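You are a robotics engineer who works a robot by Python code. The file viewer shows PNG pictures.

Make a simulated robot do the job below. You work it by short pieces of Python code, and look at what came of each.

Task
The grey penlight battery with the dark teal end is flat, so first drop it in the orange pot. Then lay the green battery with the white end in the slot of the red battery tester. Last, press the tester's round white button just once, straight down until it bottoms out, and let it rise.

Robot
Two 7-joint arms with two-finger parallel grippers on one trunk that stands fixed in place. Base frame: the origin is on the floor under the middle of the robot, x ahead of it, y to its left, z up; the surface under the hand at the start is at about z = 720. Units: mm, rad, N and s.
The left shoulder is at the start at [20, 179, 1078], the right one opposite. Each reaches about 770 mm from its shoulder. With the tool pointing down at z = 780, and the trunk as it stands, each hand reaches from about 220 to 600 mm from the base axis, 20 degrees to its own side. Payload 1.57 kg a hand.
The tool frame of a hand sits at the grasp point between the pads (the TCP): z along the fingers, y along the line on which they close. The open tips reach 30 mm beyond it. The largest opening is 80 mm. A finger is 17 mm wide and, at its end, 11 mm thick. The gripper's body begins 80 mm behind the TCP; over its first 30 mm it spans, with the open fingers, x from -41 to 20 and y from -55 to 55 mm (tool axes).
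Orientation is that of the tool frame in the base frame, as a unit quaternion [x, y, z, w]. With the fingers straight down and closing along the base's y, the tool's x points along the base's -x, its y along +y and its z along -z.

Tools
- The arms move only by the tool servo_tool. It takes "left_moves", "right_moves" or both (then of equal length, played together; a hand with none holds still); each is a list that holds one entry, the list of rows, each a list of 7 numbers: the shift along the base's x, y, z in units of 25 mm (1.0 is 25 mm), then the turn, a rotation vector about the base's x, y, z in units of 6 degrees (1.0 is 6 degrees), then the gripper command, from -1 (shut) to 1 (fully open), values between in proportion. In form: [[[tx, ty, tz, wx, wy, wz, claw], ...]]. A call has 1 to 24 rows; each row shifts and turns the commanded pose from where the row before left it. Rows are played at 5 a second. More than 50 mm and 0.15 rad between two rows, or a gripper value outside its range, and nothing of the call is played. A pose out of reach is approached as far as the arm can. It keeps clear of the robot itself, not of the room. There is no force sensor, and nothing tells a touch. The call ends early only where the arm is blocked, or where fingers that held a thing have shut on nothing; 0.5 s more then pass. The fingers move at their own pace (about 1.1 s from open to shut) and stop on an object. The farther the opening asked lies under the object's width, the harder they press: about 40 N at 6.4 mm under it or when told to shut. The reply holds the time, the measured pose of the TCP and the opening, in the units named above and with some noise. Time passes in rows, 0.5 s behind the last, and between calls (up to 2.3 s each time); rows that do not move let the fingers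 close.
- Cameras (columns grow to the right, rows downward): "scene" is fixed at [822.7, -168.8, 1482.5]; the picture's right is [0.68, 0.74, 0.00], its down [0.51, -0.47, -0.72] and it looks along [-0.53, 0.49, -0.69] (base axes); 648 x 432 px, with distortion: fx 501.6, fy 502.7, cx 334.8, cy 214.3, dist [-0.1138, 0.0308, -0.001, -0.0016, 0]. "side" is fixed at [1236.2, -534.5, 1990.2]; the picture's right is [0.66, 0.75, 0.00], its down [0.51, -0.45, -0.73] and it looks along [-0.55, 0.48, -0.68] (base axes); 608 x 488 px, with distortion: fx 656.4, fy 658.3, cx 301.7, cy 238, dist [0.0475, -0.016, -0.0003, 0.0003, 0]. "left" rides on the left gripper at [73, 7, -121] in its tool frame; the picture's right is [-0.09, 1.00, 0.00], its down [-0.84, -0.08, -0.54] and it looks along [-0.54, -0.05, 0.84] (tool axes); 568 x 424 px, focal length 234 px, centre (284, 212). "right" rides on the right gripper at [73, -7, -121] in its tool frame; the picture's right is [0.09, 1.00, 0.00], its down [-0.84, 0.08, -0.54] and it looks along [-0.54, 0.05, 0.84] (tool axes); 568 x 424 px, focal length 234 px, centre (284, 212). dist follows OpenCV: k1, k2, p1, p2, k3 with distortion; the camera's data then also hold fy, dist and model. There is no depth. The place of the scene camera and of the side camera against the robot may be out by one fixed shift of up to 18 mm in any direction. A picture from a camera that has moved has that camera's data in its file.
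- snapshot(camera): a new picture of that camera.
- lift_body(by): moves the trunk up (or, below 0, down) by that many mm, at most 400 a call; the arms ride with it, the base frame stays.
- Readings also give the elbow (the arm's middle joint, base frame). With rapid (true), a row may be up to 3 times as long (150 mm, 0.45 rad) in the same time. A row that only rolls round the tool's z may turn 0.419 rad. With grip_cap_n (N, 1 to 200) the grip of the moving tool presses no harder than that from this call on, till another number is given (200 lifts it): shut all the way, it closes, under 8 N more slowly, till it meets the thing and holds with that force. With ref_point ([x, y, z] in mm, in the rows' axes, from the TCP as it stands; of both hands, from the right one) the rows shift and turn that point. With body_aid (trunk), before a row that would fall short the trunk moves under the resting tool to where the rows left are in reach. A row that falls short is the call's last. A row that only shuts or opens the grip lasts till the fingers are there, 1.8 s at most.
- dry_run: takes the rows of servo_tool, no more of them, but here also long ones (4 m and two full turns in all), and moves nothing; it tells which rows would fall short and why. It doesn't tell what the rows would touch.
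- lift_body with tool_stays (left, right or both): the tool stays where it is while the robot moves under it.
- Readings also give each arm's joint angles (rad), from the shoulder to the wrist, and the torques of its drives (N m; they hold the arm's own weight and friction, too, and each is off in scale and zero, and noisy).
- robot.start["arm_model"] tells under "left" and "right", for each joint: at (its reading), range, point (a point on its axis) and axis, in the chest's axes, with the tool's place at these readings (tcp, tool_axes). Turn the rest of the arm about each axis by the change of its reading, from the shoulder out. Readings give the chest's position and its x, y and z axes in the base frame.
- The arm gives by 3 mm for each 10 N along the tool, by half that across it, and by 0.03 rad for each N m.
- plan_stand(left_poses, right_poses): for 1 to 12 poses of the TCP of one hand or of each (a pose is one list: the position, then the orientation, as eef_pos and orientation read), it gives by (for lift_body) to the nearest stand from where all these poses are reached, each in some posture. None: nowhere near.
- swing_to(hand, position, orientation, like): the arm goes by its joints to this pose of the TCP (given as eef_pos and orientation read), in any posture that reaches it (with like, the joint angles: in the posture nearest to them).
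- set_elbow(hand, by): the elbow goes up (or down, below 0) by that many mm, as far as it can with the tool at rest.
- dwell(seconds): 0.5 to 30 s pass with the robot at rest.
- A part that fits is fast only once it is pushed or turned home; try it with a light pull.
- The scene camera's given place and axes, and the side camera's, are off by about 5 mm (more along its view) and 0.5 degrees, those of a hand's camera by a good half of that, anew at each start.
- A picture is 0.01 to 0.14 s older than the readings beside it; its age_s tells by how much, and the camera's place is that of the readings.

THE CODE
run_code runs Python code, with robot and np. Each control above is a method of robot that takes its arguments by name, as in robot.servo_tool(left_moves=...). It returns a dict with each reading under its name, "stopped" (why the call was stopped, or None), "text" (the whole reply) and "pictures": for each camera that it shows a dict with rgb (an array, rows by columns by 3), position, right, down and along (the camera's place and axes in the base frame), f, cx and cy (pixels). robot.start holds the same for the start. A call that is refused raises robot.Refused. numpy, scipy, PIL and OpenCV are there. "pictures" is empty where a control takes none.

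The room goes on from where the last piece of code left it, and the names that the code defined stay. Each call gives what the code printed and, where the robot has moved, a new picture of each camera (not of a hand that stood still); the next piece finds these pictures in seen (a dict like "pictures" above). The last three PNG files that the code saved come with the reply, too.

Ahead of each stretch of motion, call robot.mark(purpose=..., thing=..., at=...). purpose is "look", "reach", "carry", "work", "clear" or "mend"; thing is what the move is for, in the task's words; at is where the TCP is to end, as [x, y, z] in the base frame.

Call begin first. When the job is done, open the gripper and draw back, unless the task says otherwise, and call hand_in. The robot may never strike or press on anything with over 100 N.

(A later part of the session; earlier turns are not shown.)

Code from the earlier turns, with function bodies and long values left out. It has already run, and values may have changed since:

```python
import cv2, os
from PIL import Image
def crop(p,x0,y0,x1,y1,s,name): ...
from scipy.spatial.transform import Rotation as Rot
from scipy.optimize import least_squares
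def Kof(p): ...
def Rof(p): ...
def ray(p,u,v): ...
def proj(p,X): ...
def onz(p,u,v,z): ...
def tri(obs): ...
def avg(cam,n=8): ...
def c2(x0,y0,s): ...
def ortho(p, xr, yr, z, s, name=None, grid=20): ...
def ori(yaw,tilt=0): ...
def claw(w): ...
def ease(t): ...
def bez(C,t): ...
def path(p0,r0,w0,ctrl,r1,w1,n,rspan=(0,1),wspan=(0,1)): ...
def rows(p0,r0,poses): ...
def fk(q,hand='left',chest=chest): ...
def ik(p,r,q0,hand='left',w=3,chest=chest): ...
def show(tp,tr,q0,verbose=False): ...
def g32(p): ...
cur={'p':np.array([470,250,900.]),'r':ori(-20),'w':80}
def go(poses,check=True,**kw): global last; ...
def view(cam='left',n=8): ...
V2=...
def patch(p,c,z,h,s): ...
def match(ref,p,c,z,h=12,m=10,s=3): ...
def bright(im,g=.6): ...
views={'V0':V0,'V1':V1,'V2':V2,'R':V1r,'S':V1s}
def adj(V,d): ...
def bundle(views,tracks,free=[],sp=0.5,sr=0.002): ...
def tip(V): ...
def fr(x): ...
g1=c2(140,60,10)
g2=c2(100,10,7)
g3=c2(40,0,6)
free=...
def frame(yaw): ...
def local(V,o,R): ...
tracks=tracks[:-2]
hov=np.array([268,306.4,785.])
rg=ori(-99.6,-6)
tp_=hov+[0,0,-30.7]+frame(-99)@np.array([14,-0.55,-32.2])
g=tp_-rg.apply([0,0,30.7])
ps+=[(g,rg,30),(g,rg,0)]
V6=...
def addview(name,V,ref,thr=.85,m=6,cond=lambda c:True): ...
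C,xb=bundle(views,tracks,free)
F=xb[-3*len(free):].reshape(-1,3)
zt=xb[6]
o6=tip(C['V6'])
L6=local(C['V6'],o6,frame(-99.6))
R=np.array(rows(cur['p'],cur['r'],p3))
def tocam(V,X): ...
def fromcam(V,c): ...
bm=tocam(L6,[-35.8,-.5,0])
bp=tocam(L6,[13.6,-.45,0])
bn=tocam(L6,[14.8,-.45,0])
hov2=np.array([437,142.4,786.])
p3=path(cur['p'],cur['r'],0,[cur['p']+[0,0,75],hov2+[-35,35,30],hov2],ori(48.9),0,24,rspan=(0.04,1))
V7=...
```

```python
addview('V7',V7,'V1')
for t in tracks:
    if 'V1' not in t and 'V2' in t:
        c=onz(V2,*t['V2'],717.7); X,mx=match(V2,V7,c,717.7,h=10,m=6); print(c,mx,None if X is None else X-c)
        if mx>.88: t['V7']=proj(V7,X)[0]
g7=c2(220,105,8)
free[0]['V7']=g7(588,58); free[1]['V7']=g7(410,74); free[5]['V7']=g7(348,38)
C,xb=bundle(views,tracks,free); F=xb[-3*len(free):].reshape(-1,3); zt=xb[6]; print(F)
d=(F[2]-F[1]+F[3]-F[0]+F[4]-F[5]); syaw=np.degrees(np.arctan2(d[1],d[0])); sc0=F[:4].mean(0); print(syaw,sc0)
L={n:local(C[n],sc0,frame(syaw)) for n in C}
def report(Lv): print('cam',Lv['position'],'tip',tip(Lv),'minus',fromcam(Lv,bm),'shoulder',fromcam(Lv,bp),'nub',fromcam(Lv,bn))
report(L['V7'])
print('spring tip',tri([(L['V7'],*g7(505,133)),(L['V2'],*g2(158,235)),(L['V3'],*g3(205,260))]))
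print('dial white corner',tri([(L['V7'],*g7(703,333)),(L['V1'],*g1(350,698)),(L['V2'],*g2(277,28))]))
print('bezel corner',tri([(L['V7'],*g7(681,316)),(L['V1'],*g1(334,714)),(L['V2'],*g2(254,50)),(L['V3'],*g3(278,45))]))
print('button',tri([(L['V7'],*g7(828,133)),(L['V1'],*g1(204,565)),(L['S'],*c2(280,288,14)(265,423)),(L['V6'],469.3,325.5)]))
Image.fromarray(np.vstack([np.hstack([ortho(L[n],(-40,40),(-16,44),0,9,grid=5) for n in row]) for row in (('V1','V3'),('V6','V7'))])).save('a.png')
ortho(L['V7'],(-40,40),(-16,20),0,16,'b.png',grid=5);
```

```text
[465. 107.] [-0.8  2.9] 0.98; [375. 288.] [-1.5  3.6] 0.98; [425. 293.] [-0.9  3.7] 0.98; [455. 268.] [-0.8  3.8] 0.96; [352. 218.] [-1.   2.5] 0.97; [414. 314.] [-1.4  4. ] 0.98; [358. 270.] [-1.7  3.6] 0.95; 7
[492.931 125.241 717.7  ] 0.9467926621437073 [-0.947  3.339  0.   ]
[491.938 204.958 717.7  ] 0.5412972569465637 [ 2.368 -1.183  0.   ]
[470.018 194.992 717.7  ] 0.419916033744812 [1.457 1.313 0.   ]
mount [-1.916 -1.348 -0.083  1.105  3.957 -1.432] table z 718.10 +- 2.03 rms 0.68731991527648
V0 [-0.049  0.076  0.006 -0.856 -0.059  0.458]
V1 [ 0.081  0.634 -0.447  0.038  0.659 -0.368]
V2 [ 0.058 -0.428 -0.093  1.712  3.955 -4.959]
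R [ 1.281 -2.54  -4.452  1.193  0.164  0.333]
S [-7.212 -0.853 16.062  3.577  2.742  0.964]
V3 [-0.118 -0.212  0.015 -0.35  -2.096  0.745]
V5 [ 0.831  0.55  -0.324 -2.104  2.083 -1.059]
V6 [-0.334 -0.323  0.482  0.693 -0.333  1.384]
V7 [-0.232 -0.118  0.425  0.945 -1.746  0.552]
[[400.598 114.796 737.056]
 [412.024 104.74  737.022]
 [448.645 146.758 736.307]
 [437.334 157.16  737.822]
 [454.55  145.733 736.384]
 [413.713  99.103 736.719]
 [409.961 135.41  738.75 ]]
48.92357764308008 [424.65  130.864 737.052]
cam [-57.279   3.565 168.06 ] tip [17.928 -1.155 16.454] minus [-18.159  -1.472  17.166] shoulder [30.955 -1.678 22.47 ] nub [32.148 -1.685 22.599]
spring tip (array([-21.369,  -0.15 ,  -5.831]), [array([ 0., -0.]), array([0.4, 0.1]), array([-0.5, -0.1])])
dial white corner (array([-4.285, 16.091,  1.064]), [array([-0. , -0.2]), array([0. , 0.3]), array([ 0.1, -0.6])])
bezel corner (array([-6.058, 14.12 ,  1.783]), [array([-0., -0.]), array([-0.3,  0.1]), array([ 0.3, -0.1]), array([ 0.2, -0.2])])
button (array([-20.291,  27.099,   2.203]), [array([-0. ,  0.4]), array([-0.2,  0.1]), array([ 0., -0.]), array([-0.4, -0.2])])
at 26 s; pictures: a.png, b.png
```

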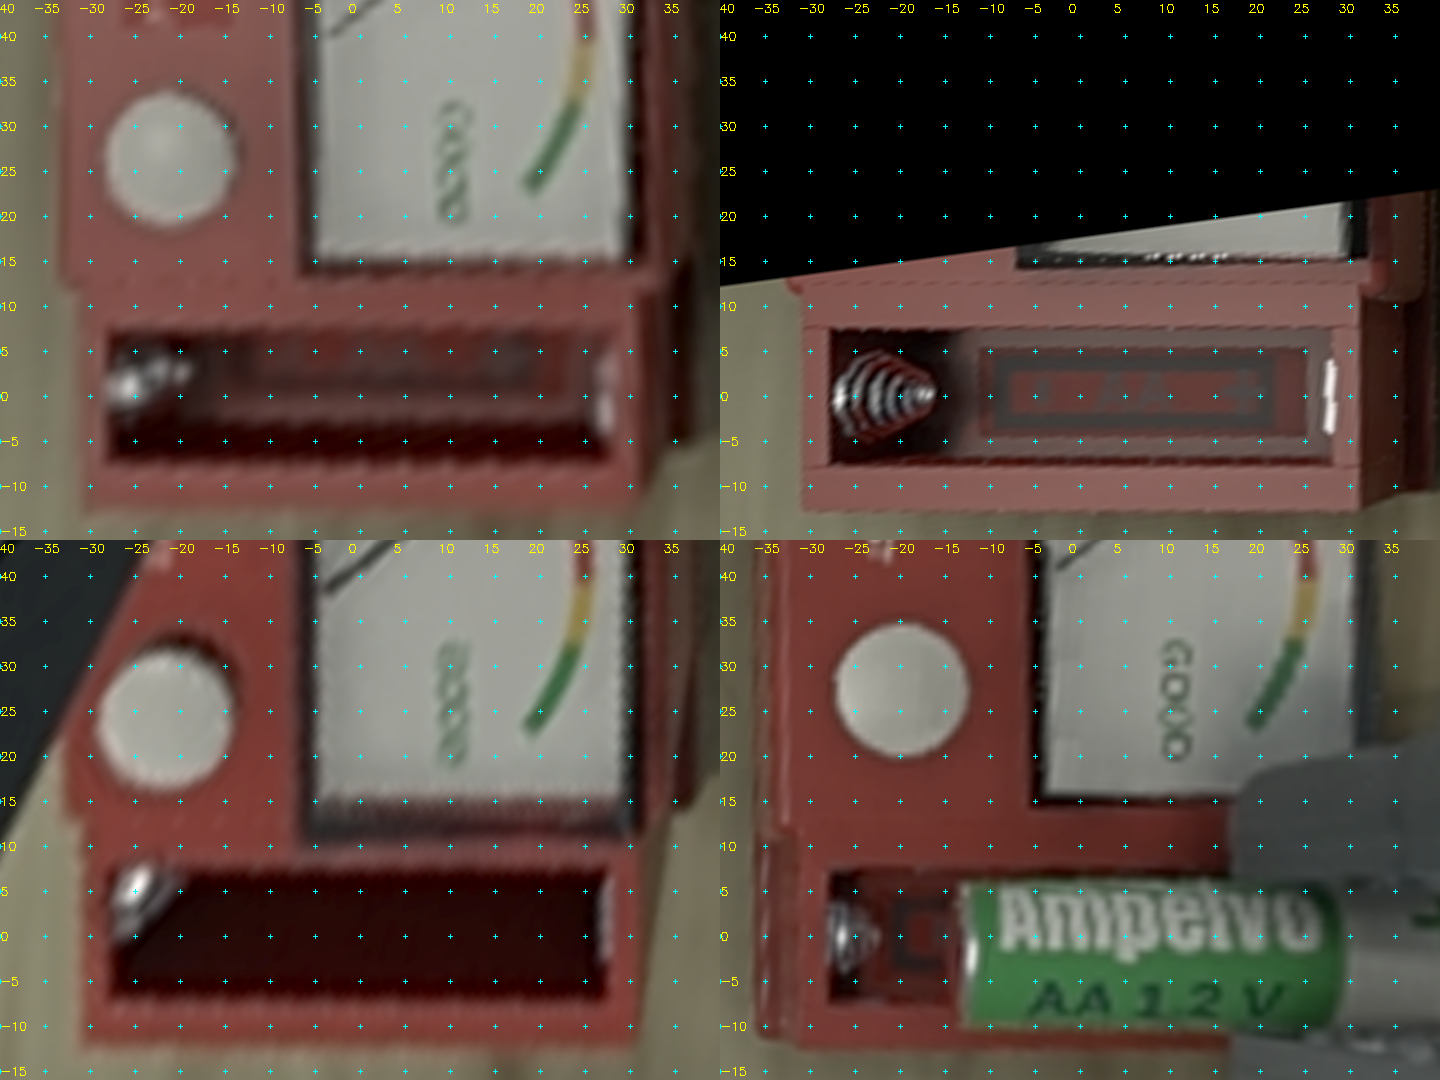

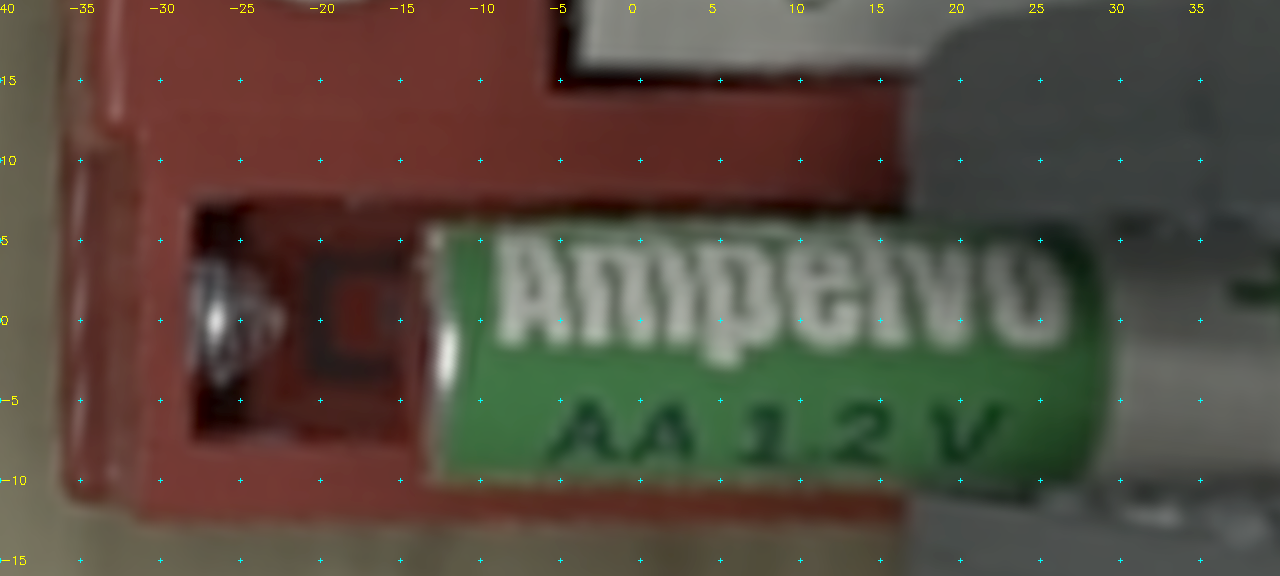

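```python
def target(Lv,minus,theta,dyaw=None):
    m=fromcam(Lv,bm); s=fromcam(Lv,bp); d=s-m
    th=np.degrees(np.arcsin(d[2]/np.linalg.norm(d))); yw=np.degrees(np.arctan2(d[1],d[0])) if dyaw is None else -dyaw
    Fr=Rot.from_euler('z',syaw,degrees=True)
    dR=Fr*Rot.from_euler('y',-(theta-th),degrees=True)*Rot.from_euler('z',-yw,degrees=True)*Fr.inv()
    tcp=Fr.apply(tip(Lv))-cur['r'].apply([0,0,30.7])
    new=Fr.apply(minus)+dR.apply(tcp-Fr.apply(m))
    return cur['p']+new-tcp,dR*cur['r']
p,r_=target(L['V7'],[-19.5,0,2.0],12); print(p,r_.apply([0,0,1]))
robot.mark(purpose="carry",thing="green battery with the white end",at=p.round(1).tolist())
def locate(V,ref='V7',verbose=True):
    # pose of a new left view against the tester's own top
    Vr=L[ref]; Vn=local(adj(V,(xb[:6]+xb[7+6*list(views).index(ref):][:6])*[1,1,1,.001,.001,.001]),sc0,frame(syaw))
    ft=[(-20.3,27.1,2.5,9),(11,26,.8,7),(22,40,.8,6),(14,54,.8,8),(-22,53,.2,9),(-4,64,1.2,5),(28,64,1.2,5),(-31,68,0,5),(-30,-10,0,4),(-4,40,1,6)]
    tb=[((frame(syaw).T@(np.r_[onz(C[ref],*t[ref],zt)]-sc0))) for t in tracks if ref in t]
    out=[]
    for fs in (ft,[(*c,10) for c in tb]):
        ob=[]
        for x,y,z,h in fs:
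            X,mx=match(Vr,Vn,(x,y),z,h=h,m=4,s=5)
            if mx>.8: ob.append(([x,y,z],proj(Vn,X)[0]))
        def f(d): return np.r_[((proj(adj(Vn,d*[1,1,1,.001,.001,.001]),[o[0] for o in ob])-[o[1] for o in ob])/.15).ravel(),d[:3]/[3,3,3],d[3:]/3]
        s=least_squares(f,np.zeros(6),loss='soft_l1'); out.append(adj(Vn,s.x*[1,1,1,.001,.001,.001]))
        if verbose: print(len(ob),'corr',s.x,'rms px',np.sqrt(np.mean(s.fun[:-6]**2))*.15); report(out[-1])
    return out[0]
if go(path(cur['p'],cur['r'],0,[p+[0,0,9],p],r_,0,7,rspan=(0,.8))):
    V8=view(); V8s=view('scene'); L8=locate(V8)
    crop(V8,220,105,360,225,8,'a.png'); crop(V8s,280,288,345,353,12,'b.png')
    ortho(L8,(-40,40),(-16,20),0,16,'c.png',grid=5)
```

```text
[432.768 140.015 774.348] [ 0.067  0.077 -0.995]
dry: every row is in reach
stopped None pos [432.6, 139.9, 774.8] want [432.768 140.015 774.348] rot err deg [-0.215 -0.046 -0.281] w 13.4
q [1.208, 0.665, -1.393, 1.695, 1.187, -1.58, 1.862] tau [11.41, 0.69, 5.3, 1.36, -0.07, 0.08, -0.02] chest [-0.7, 0.1, 1078.5]
9 corr [ 0.397  0.792 -1.329  0.74  -0.211 -1.025] rms px 0.8806809771696681
cam [-73.35    5.132 150.489] tip [15.758 -0.012  6.628] minus [-20.236  -0.334   3.95 ] shoulder [28.163 -0.515 13.842] nub [29.338 -0.521 14.082]
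8 corr [ 0.131  0.358 -0.373 -0.841  1.733 -2.13 ] rms px 0.13383667805640023
cam [-73.121   4.854 149.468] tip [16.237 -0.007  5.752] minus [-19.752  -0.401   3.013] shoulder [28.63  -0.489 12.986] nub [29.806 -0.493 13.228]
at 28 s; pictures: scene, left, side, a.png, b.png, c.png
```

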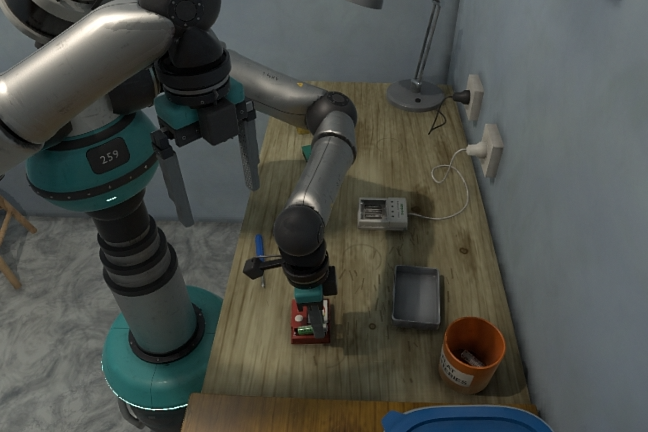

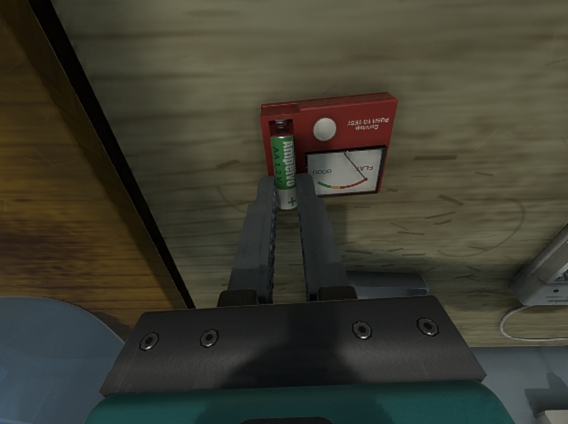

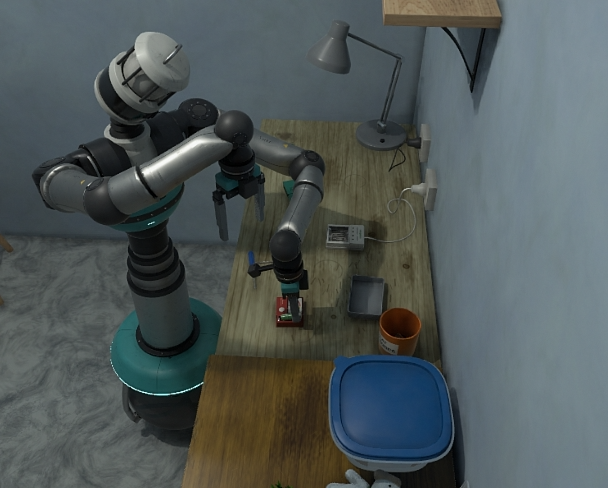

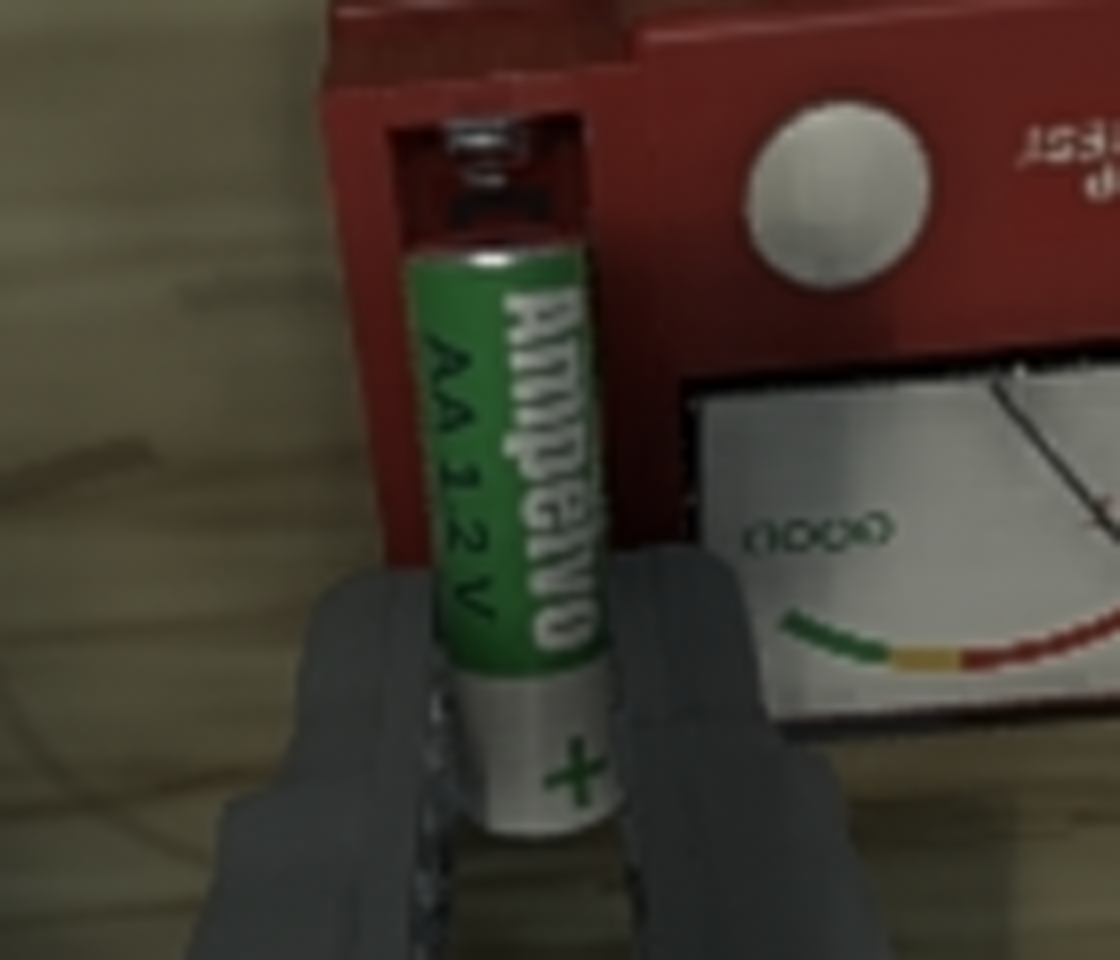

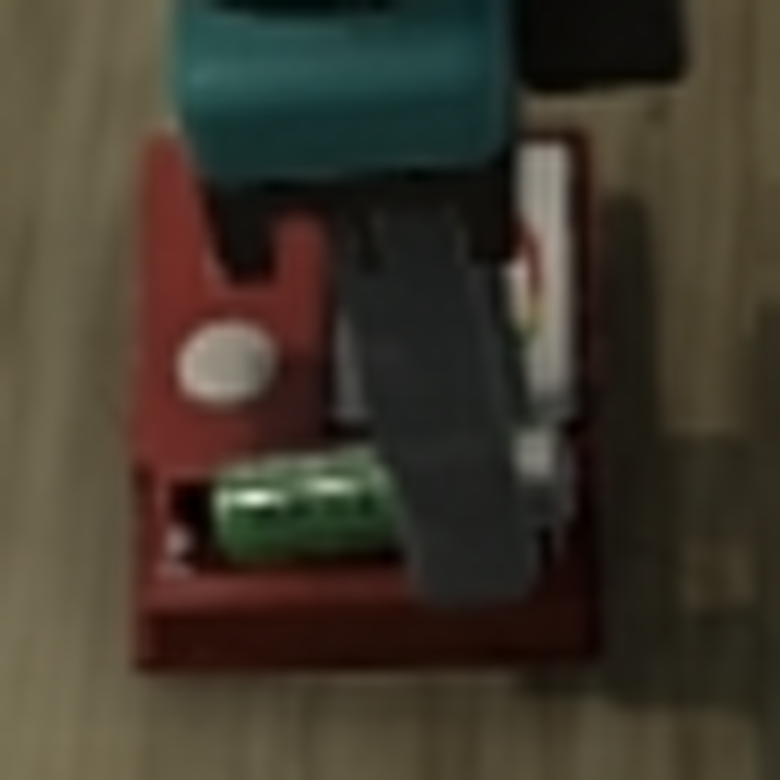

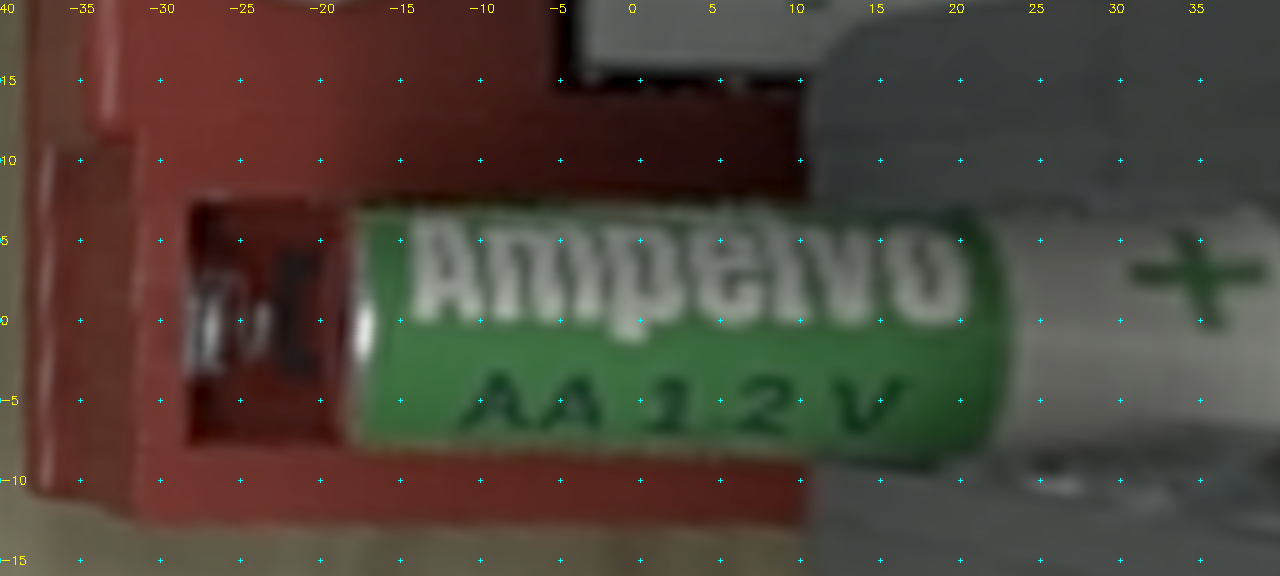

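```python
Fs=frame(syaw); p0=cur['p'].copy()
ps=[(p0+Fs@np.array(d),cur['r'],0) for d in [(-.3,.1,-1.2),(-.8,.2,-2.5),(-1.6,.2,-3.3),(-2.8,.2,-3.4),(-4,.2,-3.4),(-5,.2,-3.4)]]
robot.mark(purpose="carry",thing="green battery with the white end",at=ps[-1][0].round(1).tolist())
if go(ps):
    V9=view(); V9s=view('scene'); V9r=view('right'); L9=locate(V9)
    crop(V9,220,105,360,225,8,'a.png')
    Image.fromarray(bright(np.hstack([cv2.resize(v['rgb'][295:350,285:338],None,fx=12,fy=12,interpolation=cv2.INTER_CUBIC) for v in (V8s,V9s)]))).save('b.png')
    Image.fromarray(bright(np.hstack([cv2.resize(v['rgb'][108:148,262:302],None,fx=16,fy=16,interpolation=cv2.INTER_CUBIC) for v in (V8,V9)]))).save('c.png')
```

```text
dry: every row is in reach
stopped None pos [429.7, 136.5, 774.0] want [429.331 136.377 770.948] rot err deg [-0.272 -0.198 -0.289] w 13.4
q [1.203, 0.661, -1.395, 1.705, 1.182, -1.581, 1.874] tau [9.31, 0.24, 4.07, 1.8, 0.27, 0.02, 0.08] chest [-0.8, 0.1, 1078.5]
4 corr [-1.202  3.52   1.63   0.63   2.348 -2.853] rms px 2.853625057258144
cam [-73.573   5.235 148.259] tip [15.546  0.043  4.406] minus [-20.448  -0.419   1.731] shoulder [27.952 -0.396 11.621] nub [29.128 -0.396 11.861]
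8 corr [-2.224  0.223  0.511 -2.801  4.734  0.932] rms px 0.15980998038996405
cam [-76.931   4.518 147.086] tip [12.723 -0.248  3.551] minus [-23.261  -0.646   0.738] shoulder [25.102 -0.734 10.811] nub [26.276 -0.737 11.055]
at 29 s; pictures: scene, left, side, a.png, b.png, c.png
```

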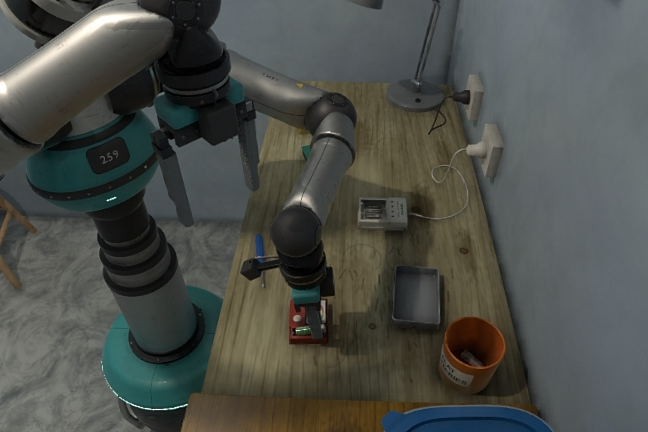

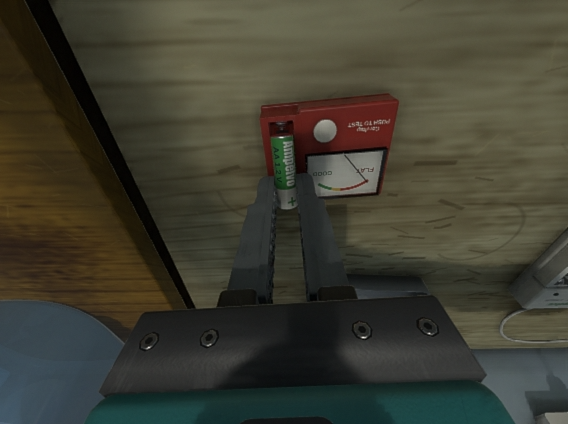

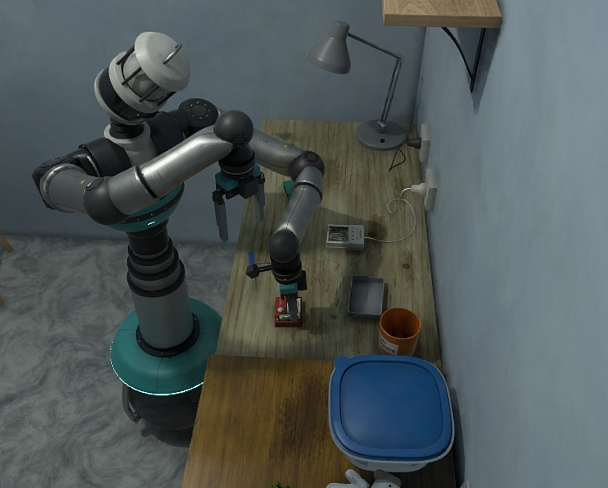

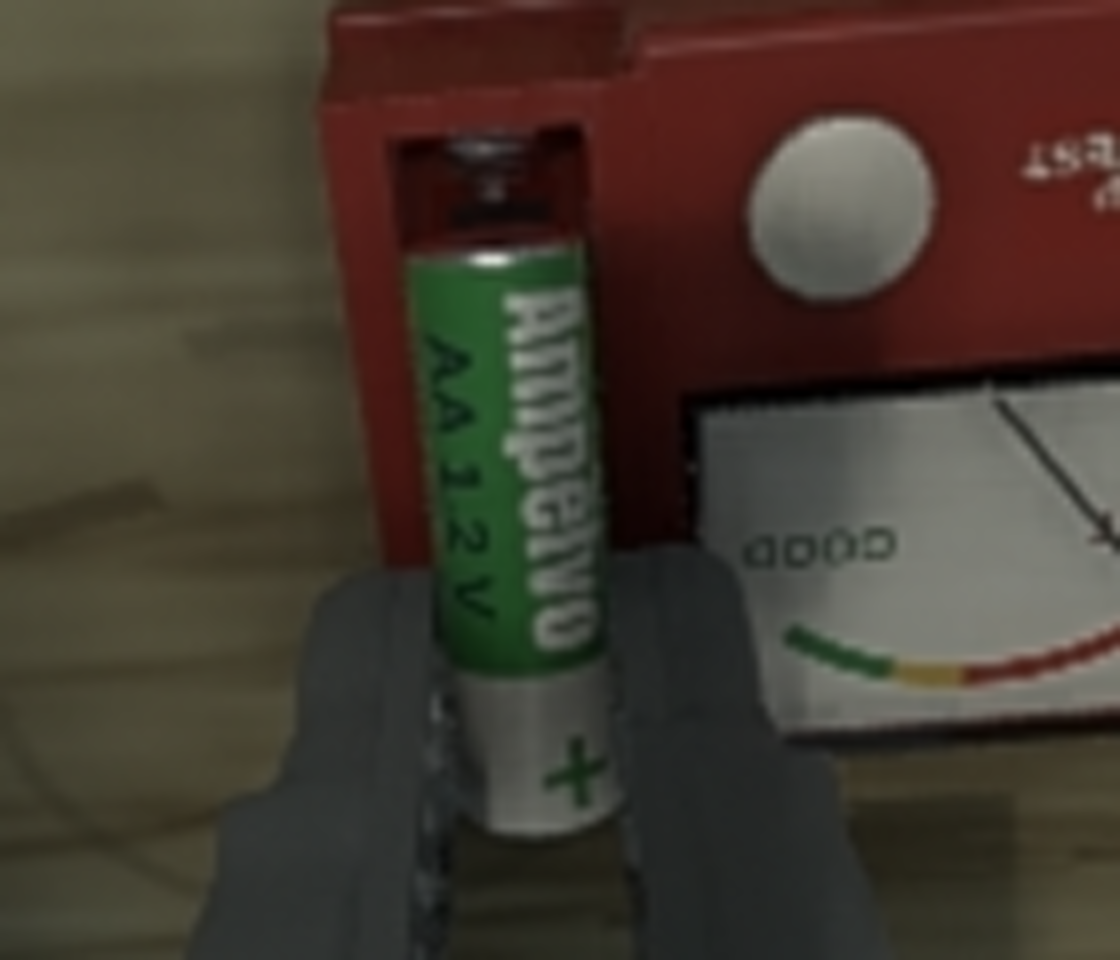

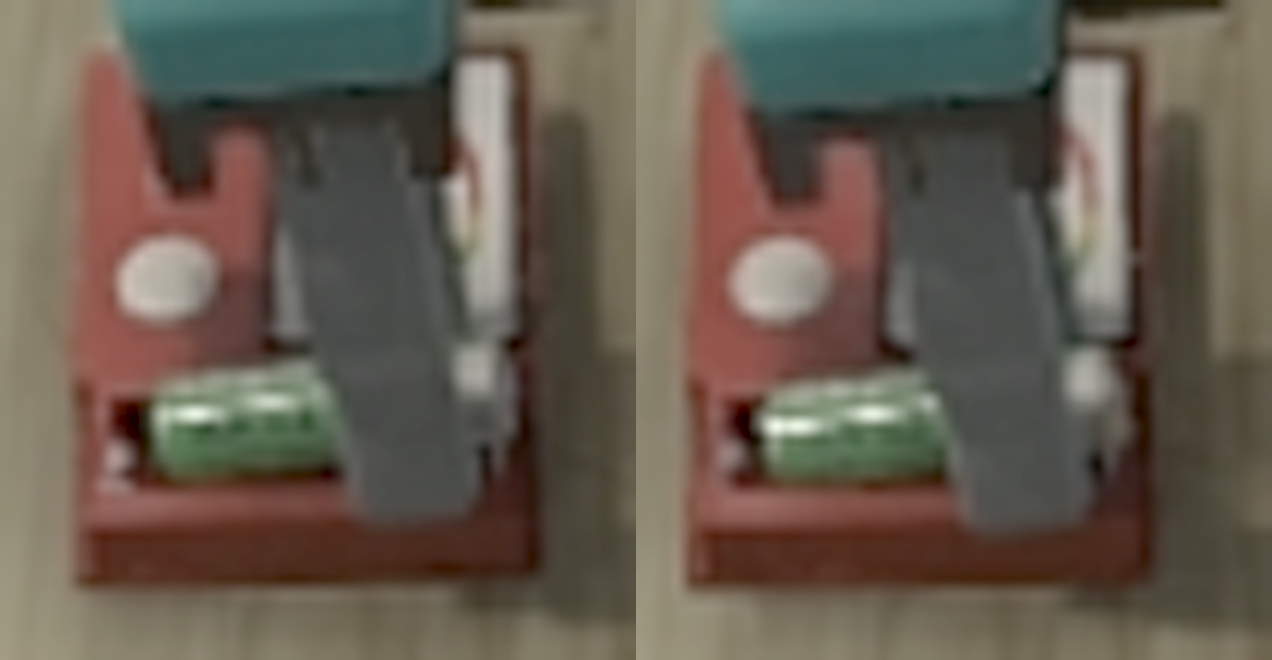

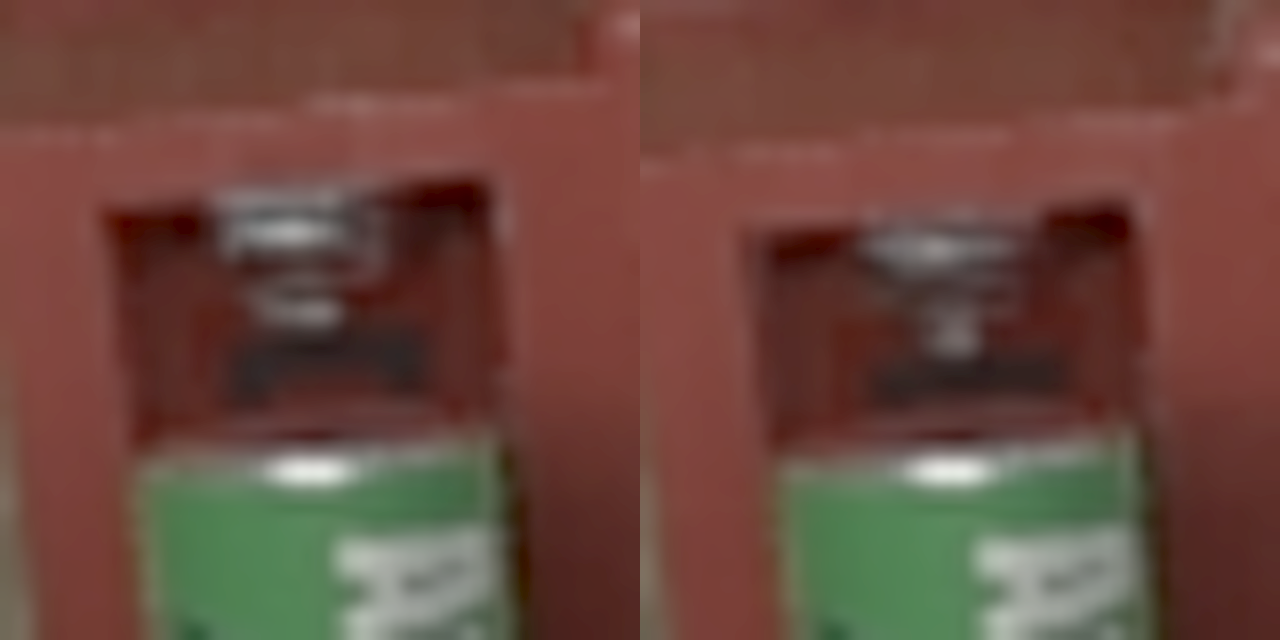

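```python
def tablepose(V,ref='V7'):
    Vr=L[ref]; Vn=local(adj(V,(xb[:6]+xb[7+6*list(views).index(ref):][:6])*[1,1,1,.001,.001,.001]),sc0,Fs)
    tb=[Fs.T@(onz(C[ref],*t[ref],zt)-sc0) for t in tracks if ref in t]
    tb+=[onz(Vr,u,v,zt-sc0[2]) for u,v in [(217,215),(413,203),(500,230),(475,250),(415,258)]]
    for it in range(2):
        ob=[]
        for x,y,z in tb:
            X,mx=match(Vr,Vn,(x,y),z,h=10,m=5,s=4)
            if mx>.88: ob.append(([x,y,z],proj(Vn,X)[0]))
        def f(d): return np.r_[((proj(adj(Vn,d*[1,1,1,.001,.001,.001]),[o[0] for o in ob])-[o[1] for o in ob])/.15).ravel(),d[:3]/3,d[3:]/2]
        s=least_squares(f,np.zeros(6),loss='cauchy' if it else 'soft_l1'); Vn=adj(Vn,s.x*[1,1,1,.001,.001,.001])
    print(len(ob),'table marks, rms px %.2f'%(np.sqrt(np.mean(s.fun[:-6]**2))*.15))
    return Vn
ft=[(-20.3,27.1,2.5,9),(11,26,.8,7),(22,34,.8,6),(14,56,.8,7),(-22,53,.2,9),(-4,65,1.2,5),(28,65,1.2,5),(-4,40,1,6),(-5,15,1.5,4)]
def testerpose(Lt,guess,Vr=None):
    Vr=L['V7'] if Vr is None else Vr; g=np.array(guess,float)
    for it in range(2):
        Vn=local(Lt,np.array([g[0],g[1],0]),frame(g[2])); A=[];B=[]
        for x,y,z,h in ft:
            X,mx=match(Vr,Vn,(x,y),z,h=h,m=3,s=5)
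            if mx>.8: A.append([x,y]);B.append(X[:2])
        A=np.array(A);B=np.array(B)
        s=least_squares(lambda d:((A@frame(d[2])[:2,:2].T+d[:2]-B)/.15).ravel(),[0,0,0],loss='soft_l1'); g+=s.x
    print(len(A),'tester marks, shift',g,'res',(s.fun*.15).round(1)); return local(Lt,np.array([g[0],g[1],0]),frame(g[2])),g
T8=tablepose(V8); L8,g8=testerpose(T8,[0,0,0]); report(L8)
T9=tablepose(V9); L9,g9=testerpose(T9,[-3.3,0,0]); report(L9)
print(V8['position'],V9['position'])
ortho(L9,(-40,40),(-16,20),0,16,'c.png',grid=5);
```

```text
13 table marks, rms px 0.52
8 tester marks, shift [-0.129 -0.226 -0.079] res [ 0.  -0.   0.3  0.3  0.1 -0.1 -0.   0.2 -0.1 -0.1  0.1  0.  -0.3 -0.2
 -0.   0.1]
cam [-72.989   5.142 149.615] tip [16.332  0.264  5.877] minus [-19.658  -0.175   3.149] shoulder [28.728 -0.198 13.108] nub [29.903 -0.2   13.35 ]
13 table marks, rms px 0.57
8 tester marks, shift [-3.51  -0.313 -0.267] res [ 0.1  0.1  0.2  0.2  0.1 -0.1  0.   0.  -0.1 -0.1  0.   0.  -0.3 -0.5
 -0.1  0.2]
cam [-73.441   5.032 147.72 ] tip [16.013  0.242  4.062] minus [-19.973  -0.285   1.304] shoulder [28.404 -0.185 11.304] nub [29.579 -0.183 11.547]
[372.2  81.  887.2] [368.   79.3 885.6]
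at 29 s; pictures: c.png
```

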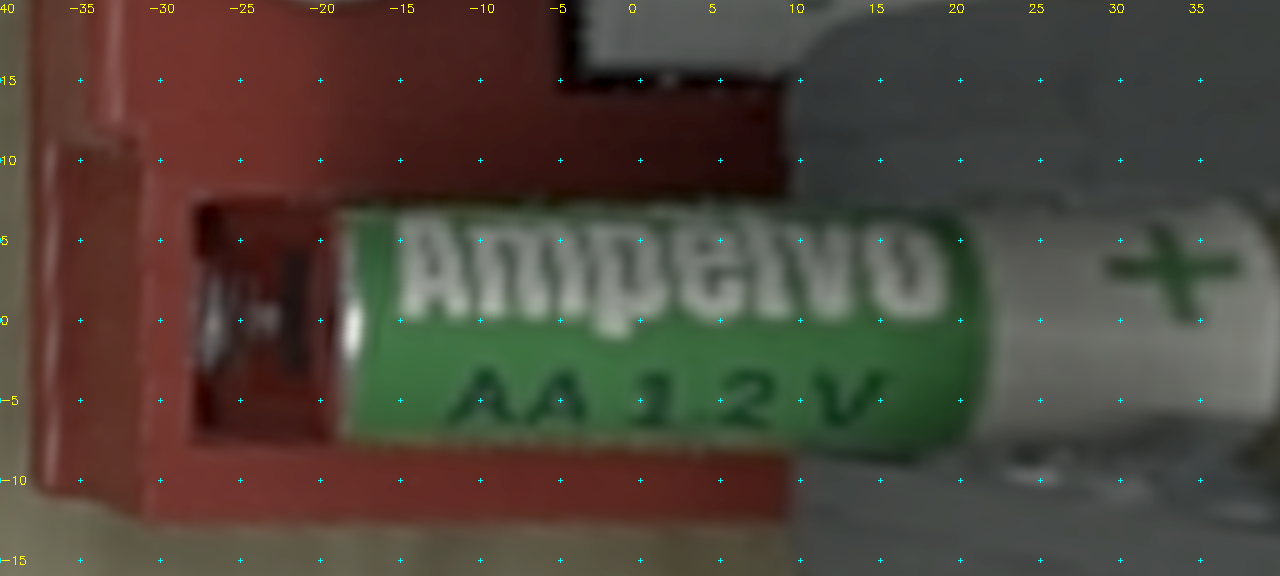

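```python
fix=Fs@np.array([1.2,0,1.6])
pa,ra=target(L9,[-20.8,-.05,0.4],15.5,0); pb,rb=target(L9,[-25.5,-.05,0.4],15.5,0); pa+=fix; pb+=fix
print(cur['p'],pa,pb)
robot.mark(purpose="carry",thing="green battery with the white end",at=pb.round(1).tolist())
ps=path(cur['p'],cur['r'],0,[cur['p']+[0,0,2.5],pa],ra,0,3,rspan=(.2,1))+path(pa,ra,0,[pb],rb,0,4)
if go(ps):
    V10=view(); V10s=view('scene'); V10r=view('right')
    T10=tablepose(V10); report(T10); L10,g10=testerpose(T10,g9+[-.8,0,0]); report(L10)
    crop(V10,220,105,360,225,8,'a.png')
    Image.fromarray(bright(np.hstack([cv2.resize(v['rgb'][295:350,283:336],None,fx=12,fy=12,interpolation=cv2.INTER_CUBIC) for v in (V9s,V10s)]))).save('b.png')
    Image.fromarray(bright(np.hstack([cv2.resize(v['rgb'][108:148,262:302],None,fx=16,fy=16,interpolation=cv2.INTER_CUBIC) for v in (V9,V10)]))).save('c.png')
```

```text
[429.331 136.377 770.948] [427.893 135.085 773.76 ] [424.805 131.542 773.76 ]
dry: every row is in reach
stopped None pos [424.4, 129.6, 773.3] want [424.805 131.542 773.76 ] rot err deg [-0.134 -0.239  0.314] w 13.4
q [1.206, 0.646, -1.419, 1.763, 1.115, -1.614, 1.957] tau [11.07, 0.35, 5.32, 1.79, -0.05, -0.04, 0.04] chest [-0.7, 0.1, 1078.5]
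13 table marks, rms px 0.42
cam [-92.113   5.255 142.203] tip [7.088 0.698 5.086] minus [-28.619   0.041  -0.156] shoulder [18.949  0.32  13.168] nub [20.104  0.326 13.492]
8 tester marks, shift [-6.103  0.27  -0.435] res [ 0.  -0.1  0.3  0.1  0.2 -0.   0.   0.2 -0.1 -0.2  0.1  0.1 -0.3 -0.4
 -0.1  0.1]
cam [-86.046   4.331 142.203] tip [13.187  0.528  5.086] minus [-22.514  -0.4    -0.156] shoulder [25.051  0.24  13.168] nub [26.206  0.255 13.492]
at 31 s; pictures: scene, left, side, a.png, b.png, c.png
```

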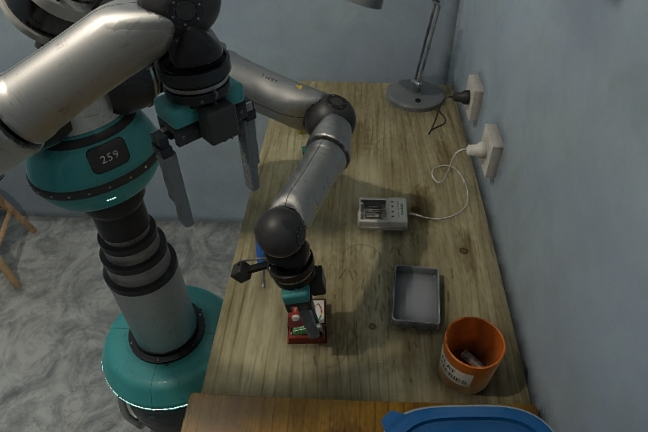

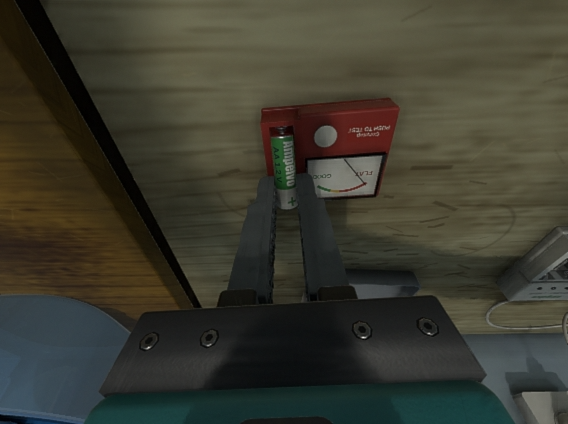

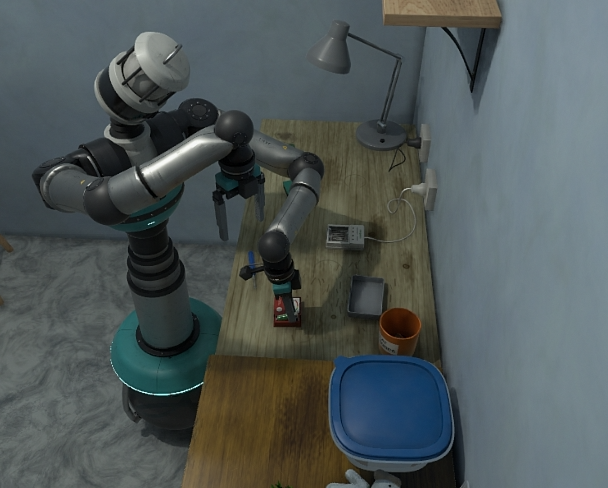

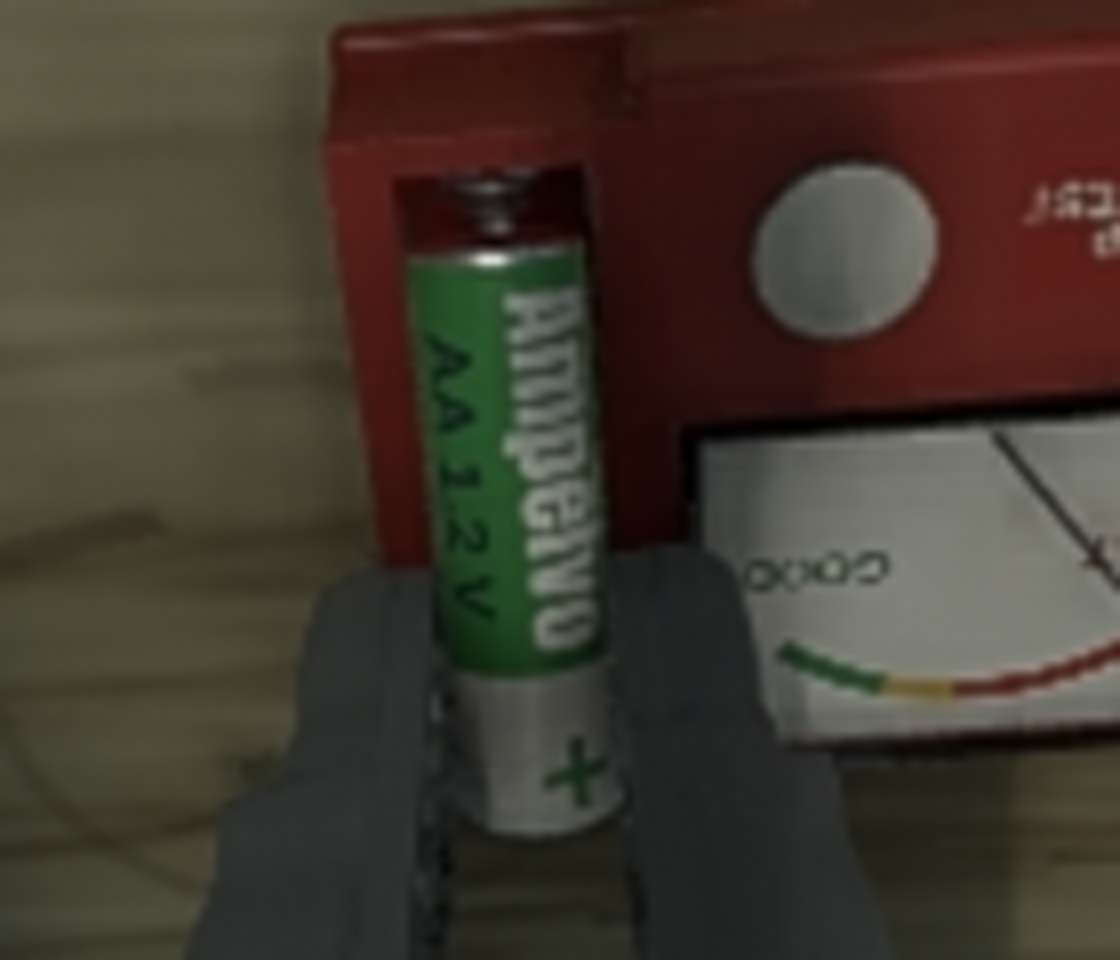

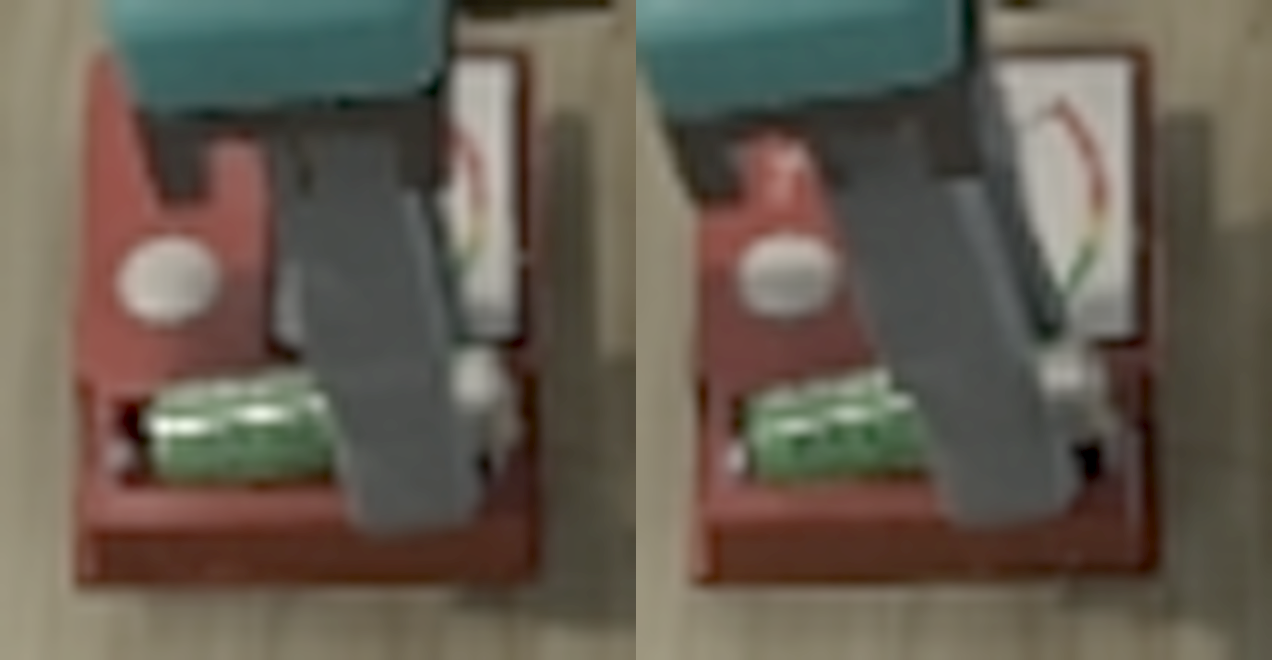

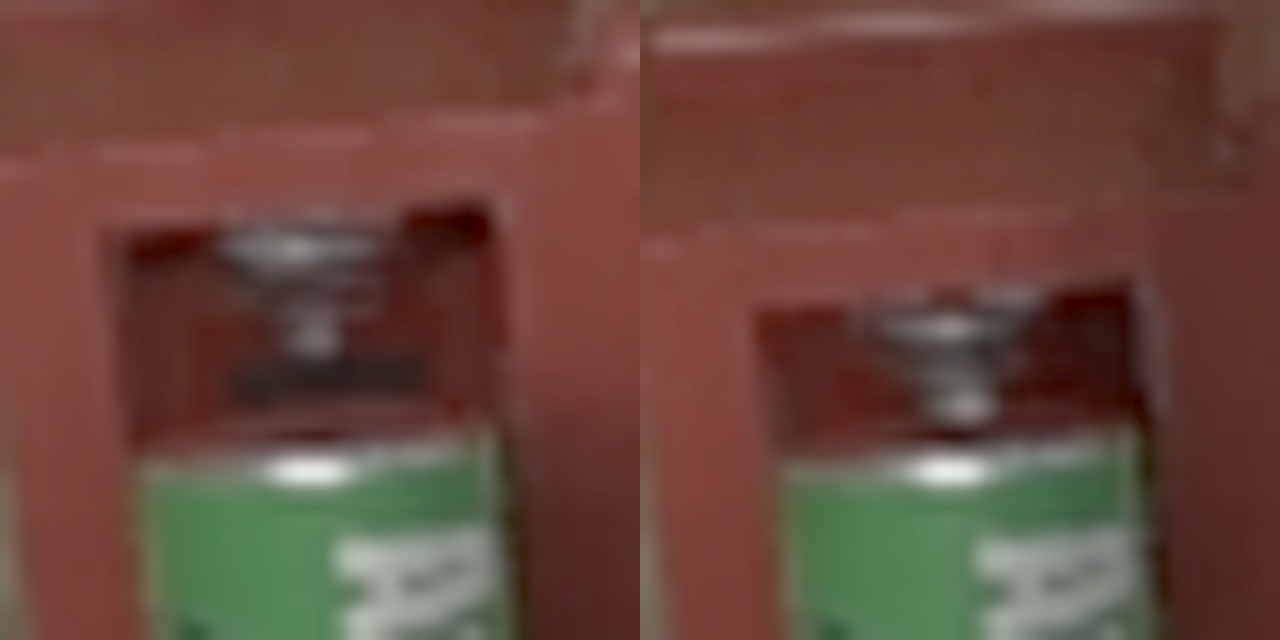

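```python
robot.mark(purpose="carry",thing="green battery with the white end",at=cur['p'].round(1).tolist())
if go([(cur['p'],cur['r'],20)]):
    V11=view(); V11s=view('scene'); V11r=view('right')
    T11=tablepose(V11); L11,g11=testerpose(T11,g10); report(L11)
    crop(V11,220,105,360,225,8,'a.png')
    Image.fromarray(bright(np.hstack([cv2.resize(v['rgb'][295:350,283:336],None,fx=12,fy=12,interpolation=cv2.INTER_CUBIC) for v in (V10s,V11s)]))).save('b.png')
    ims=[]
    for n in ('V3','V5','V6','V1'):
        u,v=proj(L[n],[27,0,-2])[0].round().astype(int); ims.append(cv2.resize(L[n]['rgb'][v-15:v+15,u-15:u+15],None,fx=16,fy=16,interpolation=cv2.INTER_CUBIC))
    Image.fromarray(bright(np.vstack([np.hstack(ims[:2]),np.hstack(ims[2:])]),.45)).save('c.png')
```

```text
dry: every row is in reach
stopped None pos [424.5, 129.4, 773.4] want [424.805 131.542 773.76 ] rot err deg [ 0.053 -0.006 -0.175] w 20.2
q [1.236, 0.646, -1.456, 1.759, 1.134, -1.599, 1.96] tau [11.43, 1.28, 5.08, 1.7, -0.01, 0.08, 0.03] chest [-0.1, 0.0, 1077.3]
12 table marks, rms px 0.51
8 tester marks, shift [-6.812  1.652 -0.836] res [-0.  -0.1  0.5  0.8  0.2 -0.1  0.   0.2 -0.1 -0.   0.1  0.1 -0.4 -0.4
 -0.3 -0.1]
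cam [-86.143   2.44  141.843] tip [13.124 -0.644  4.732] minus [-22.576  -1.554  -0.522] shoulder [24.986 -0.97  12.816] nub [26.141 -0.957 13.14 ]
at 32 s; pictures: scene, left, side, a.png, b.png, c.png
```

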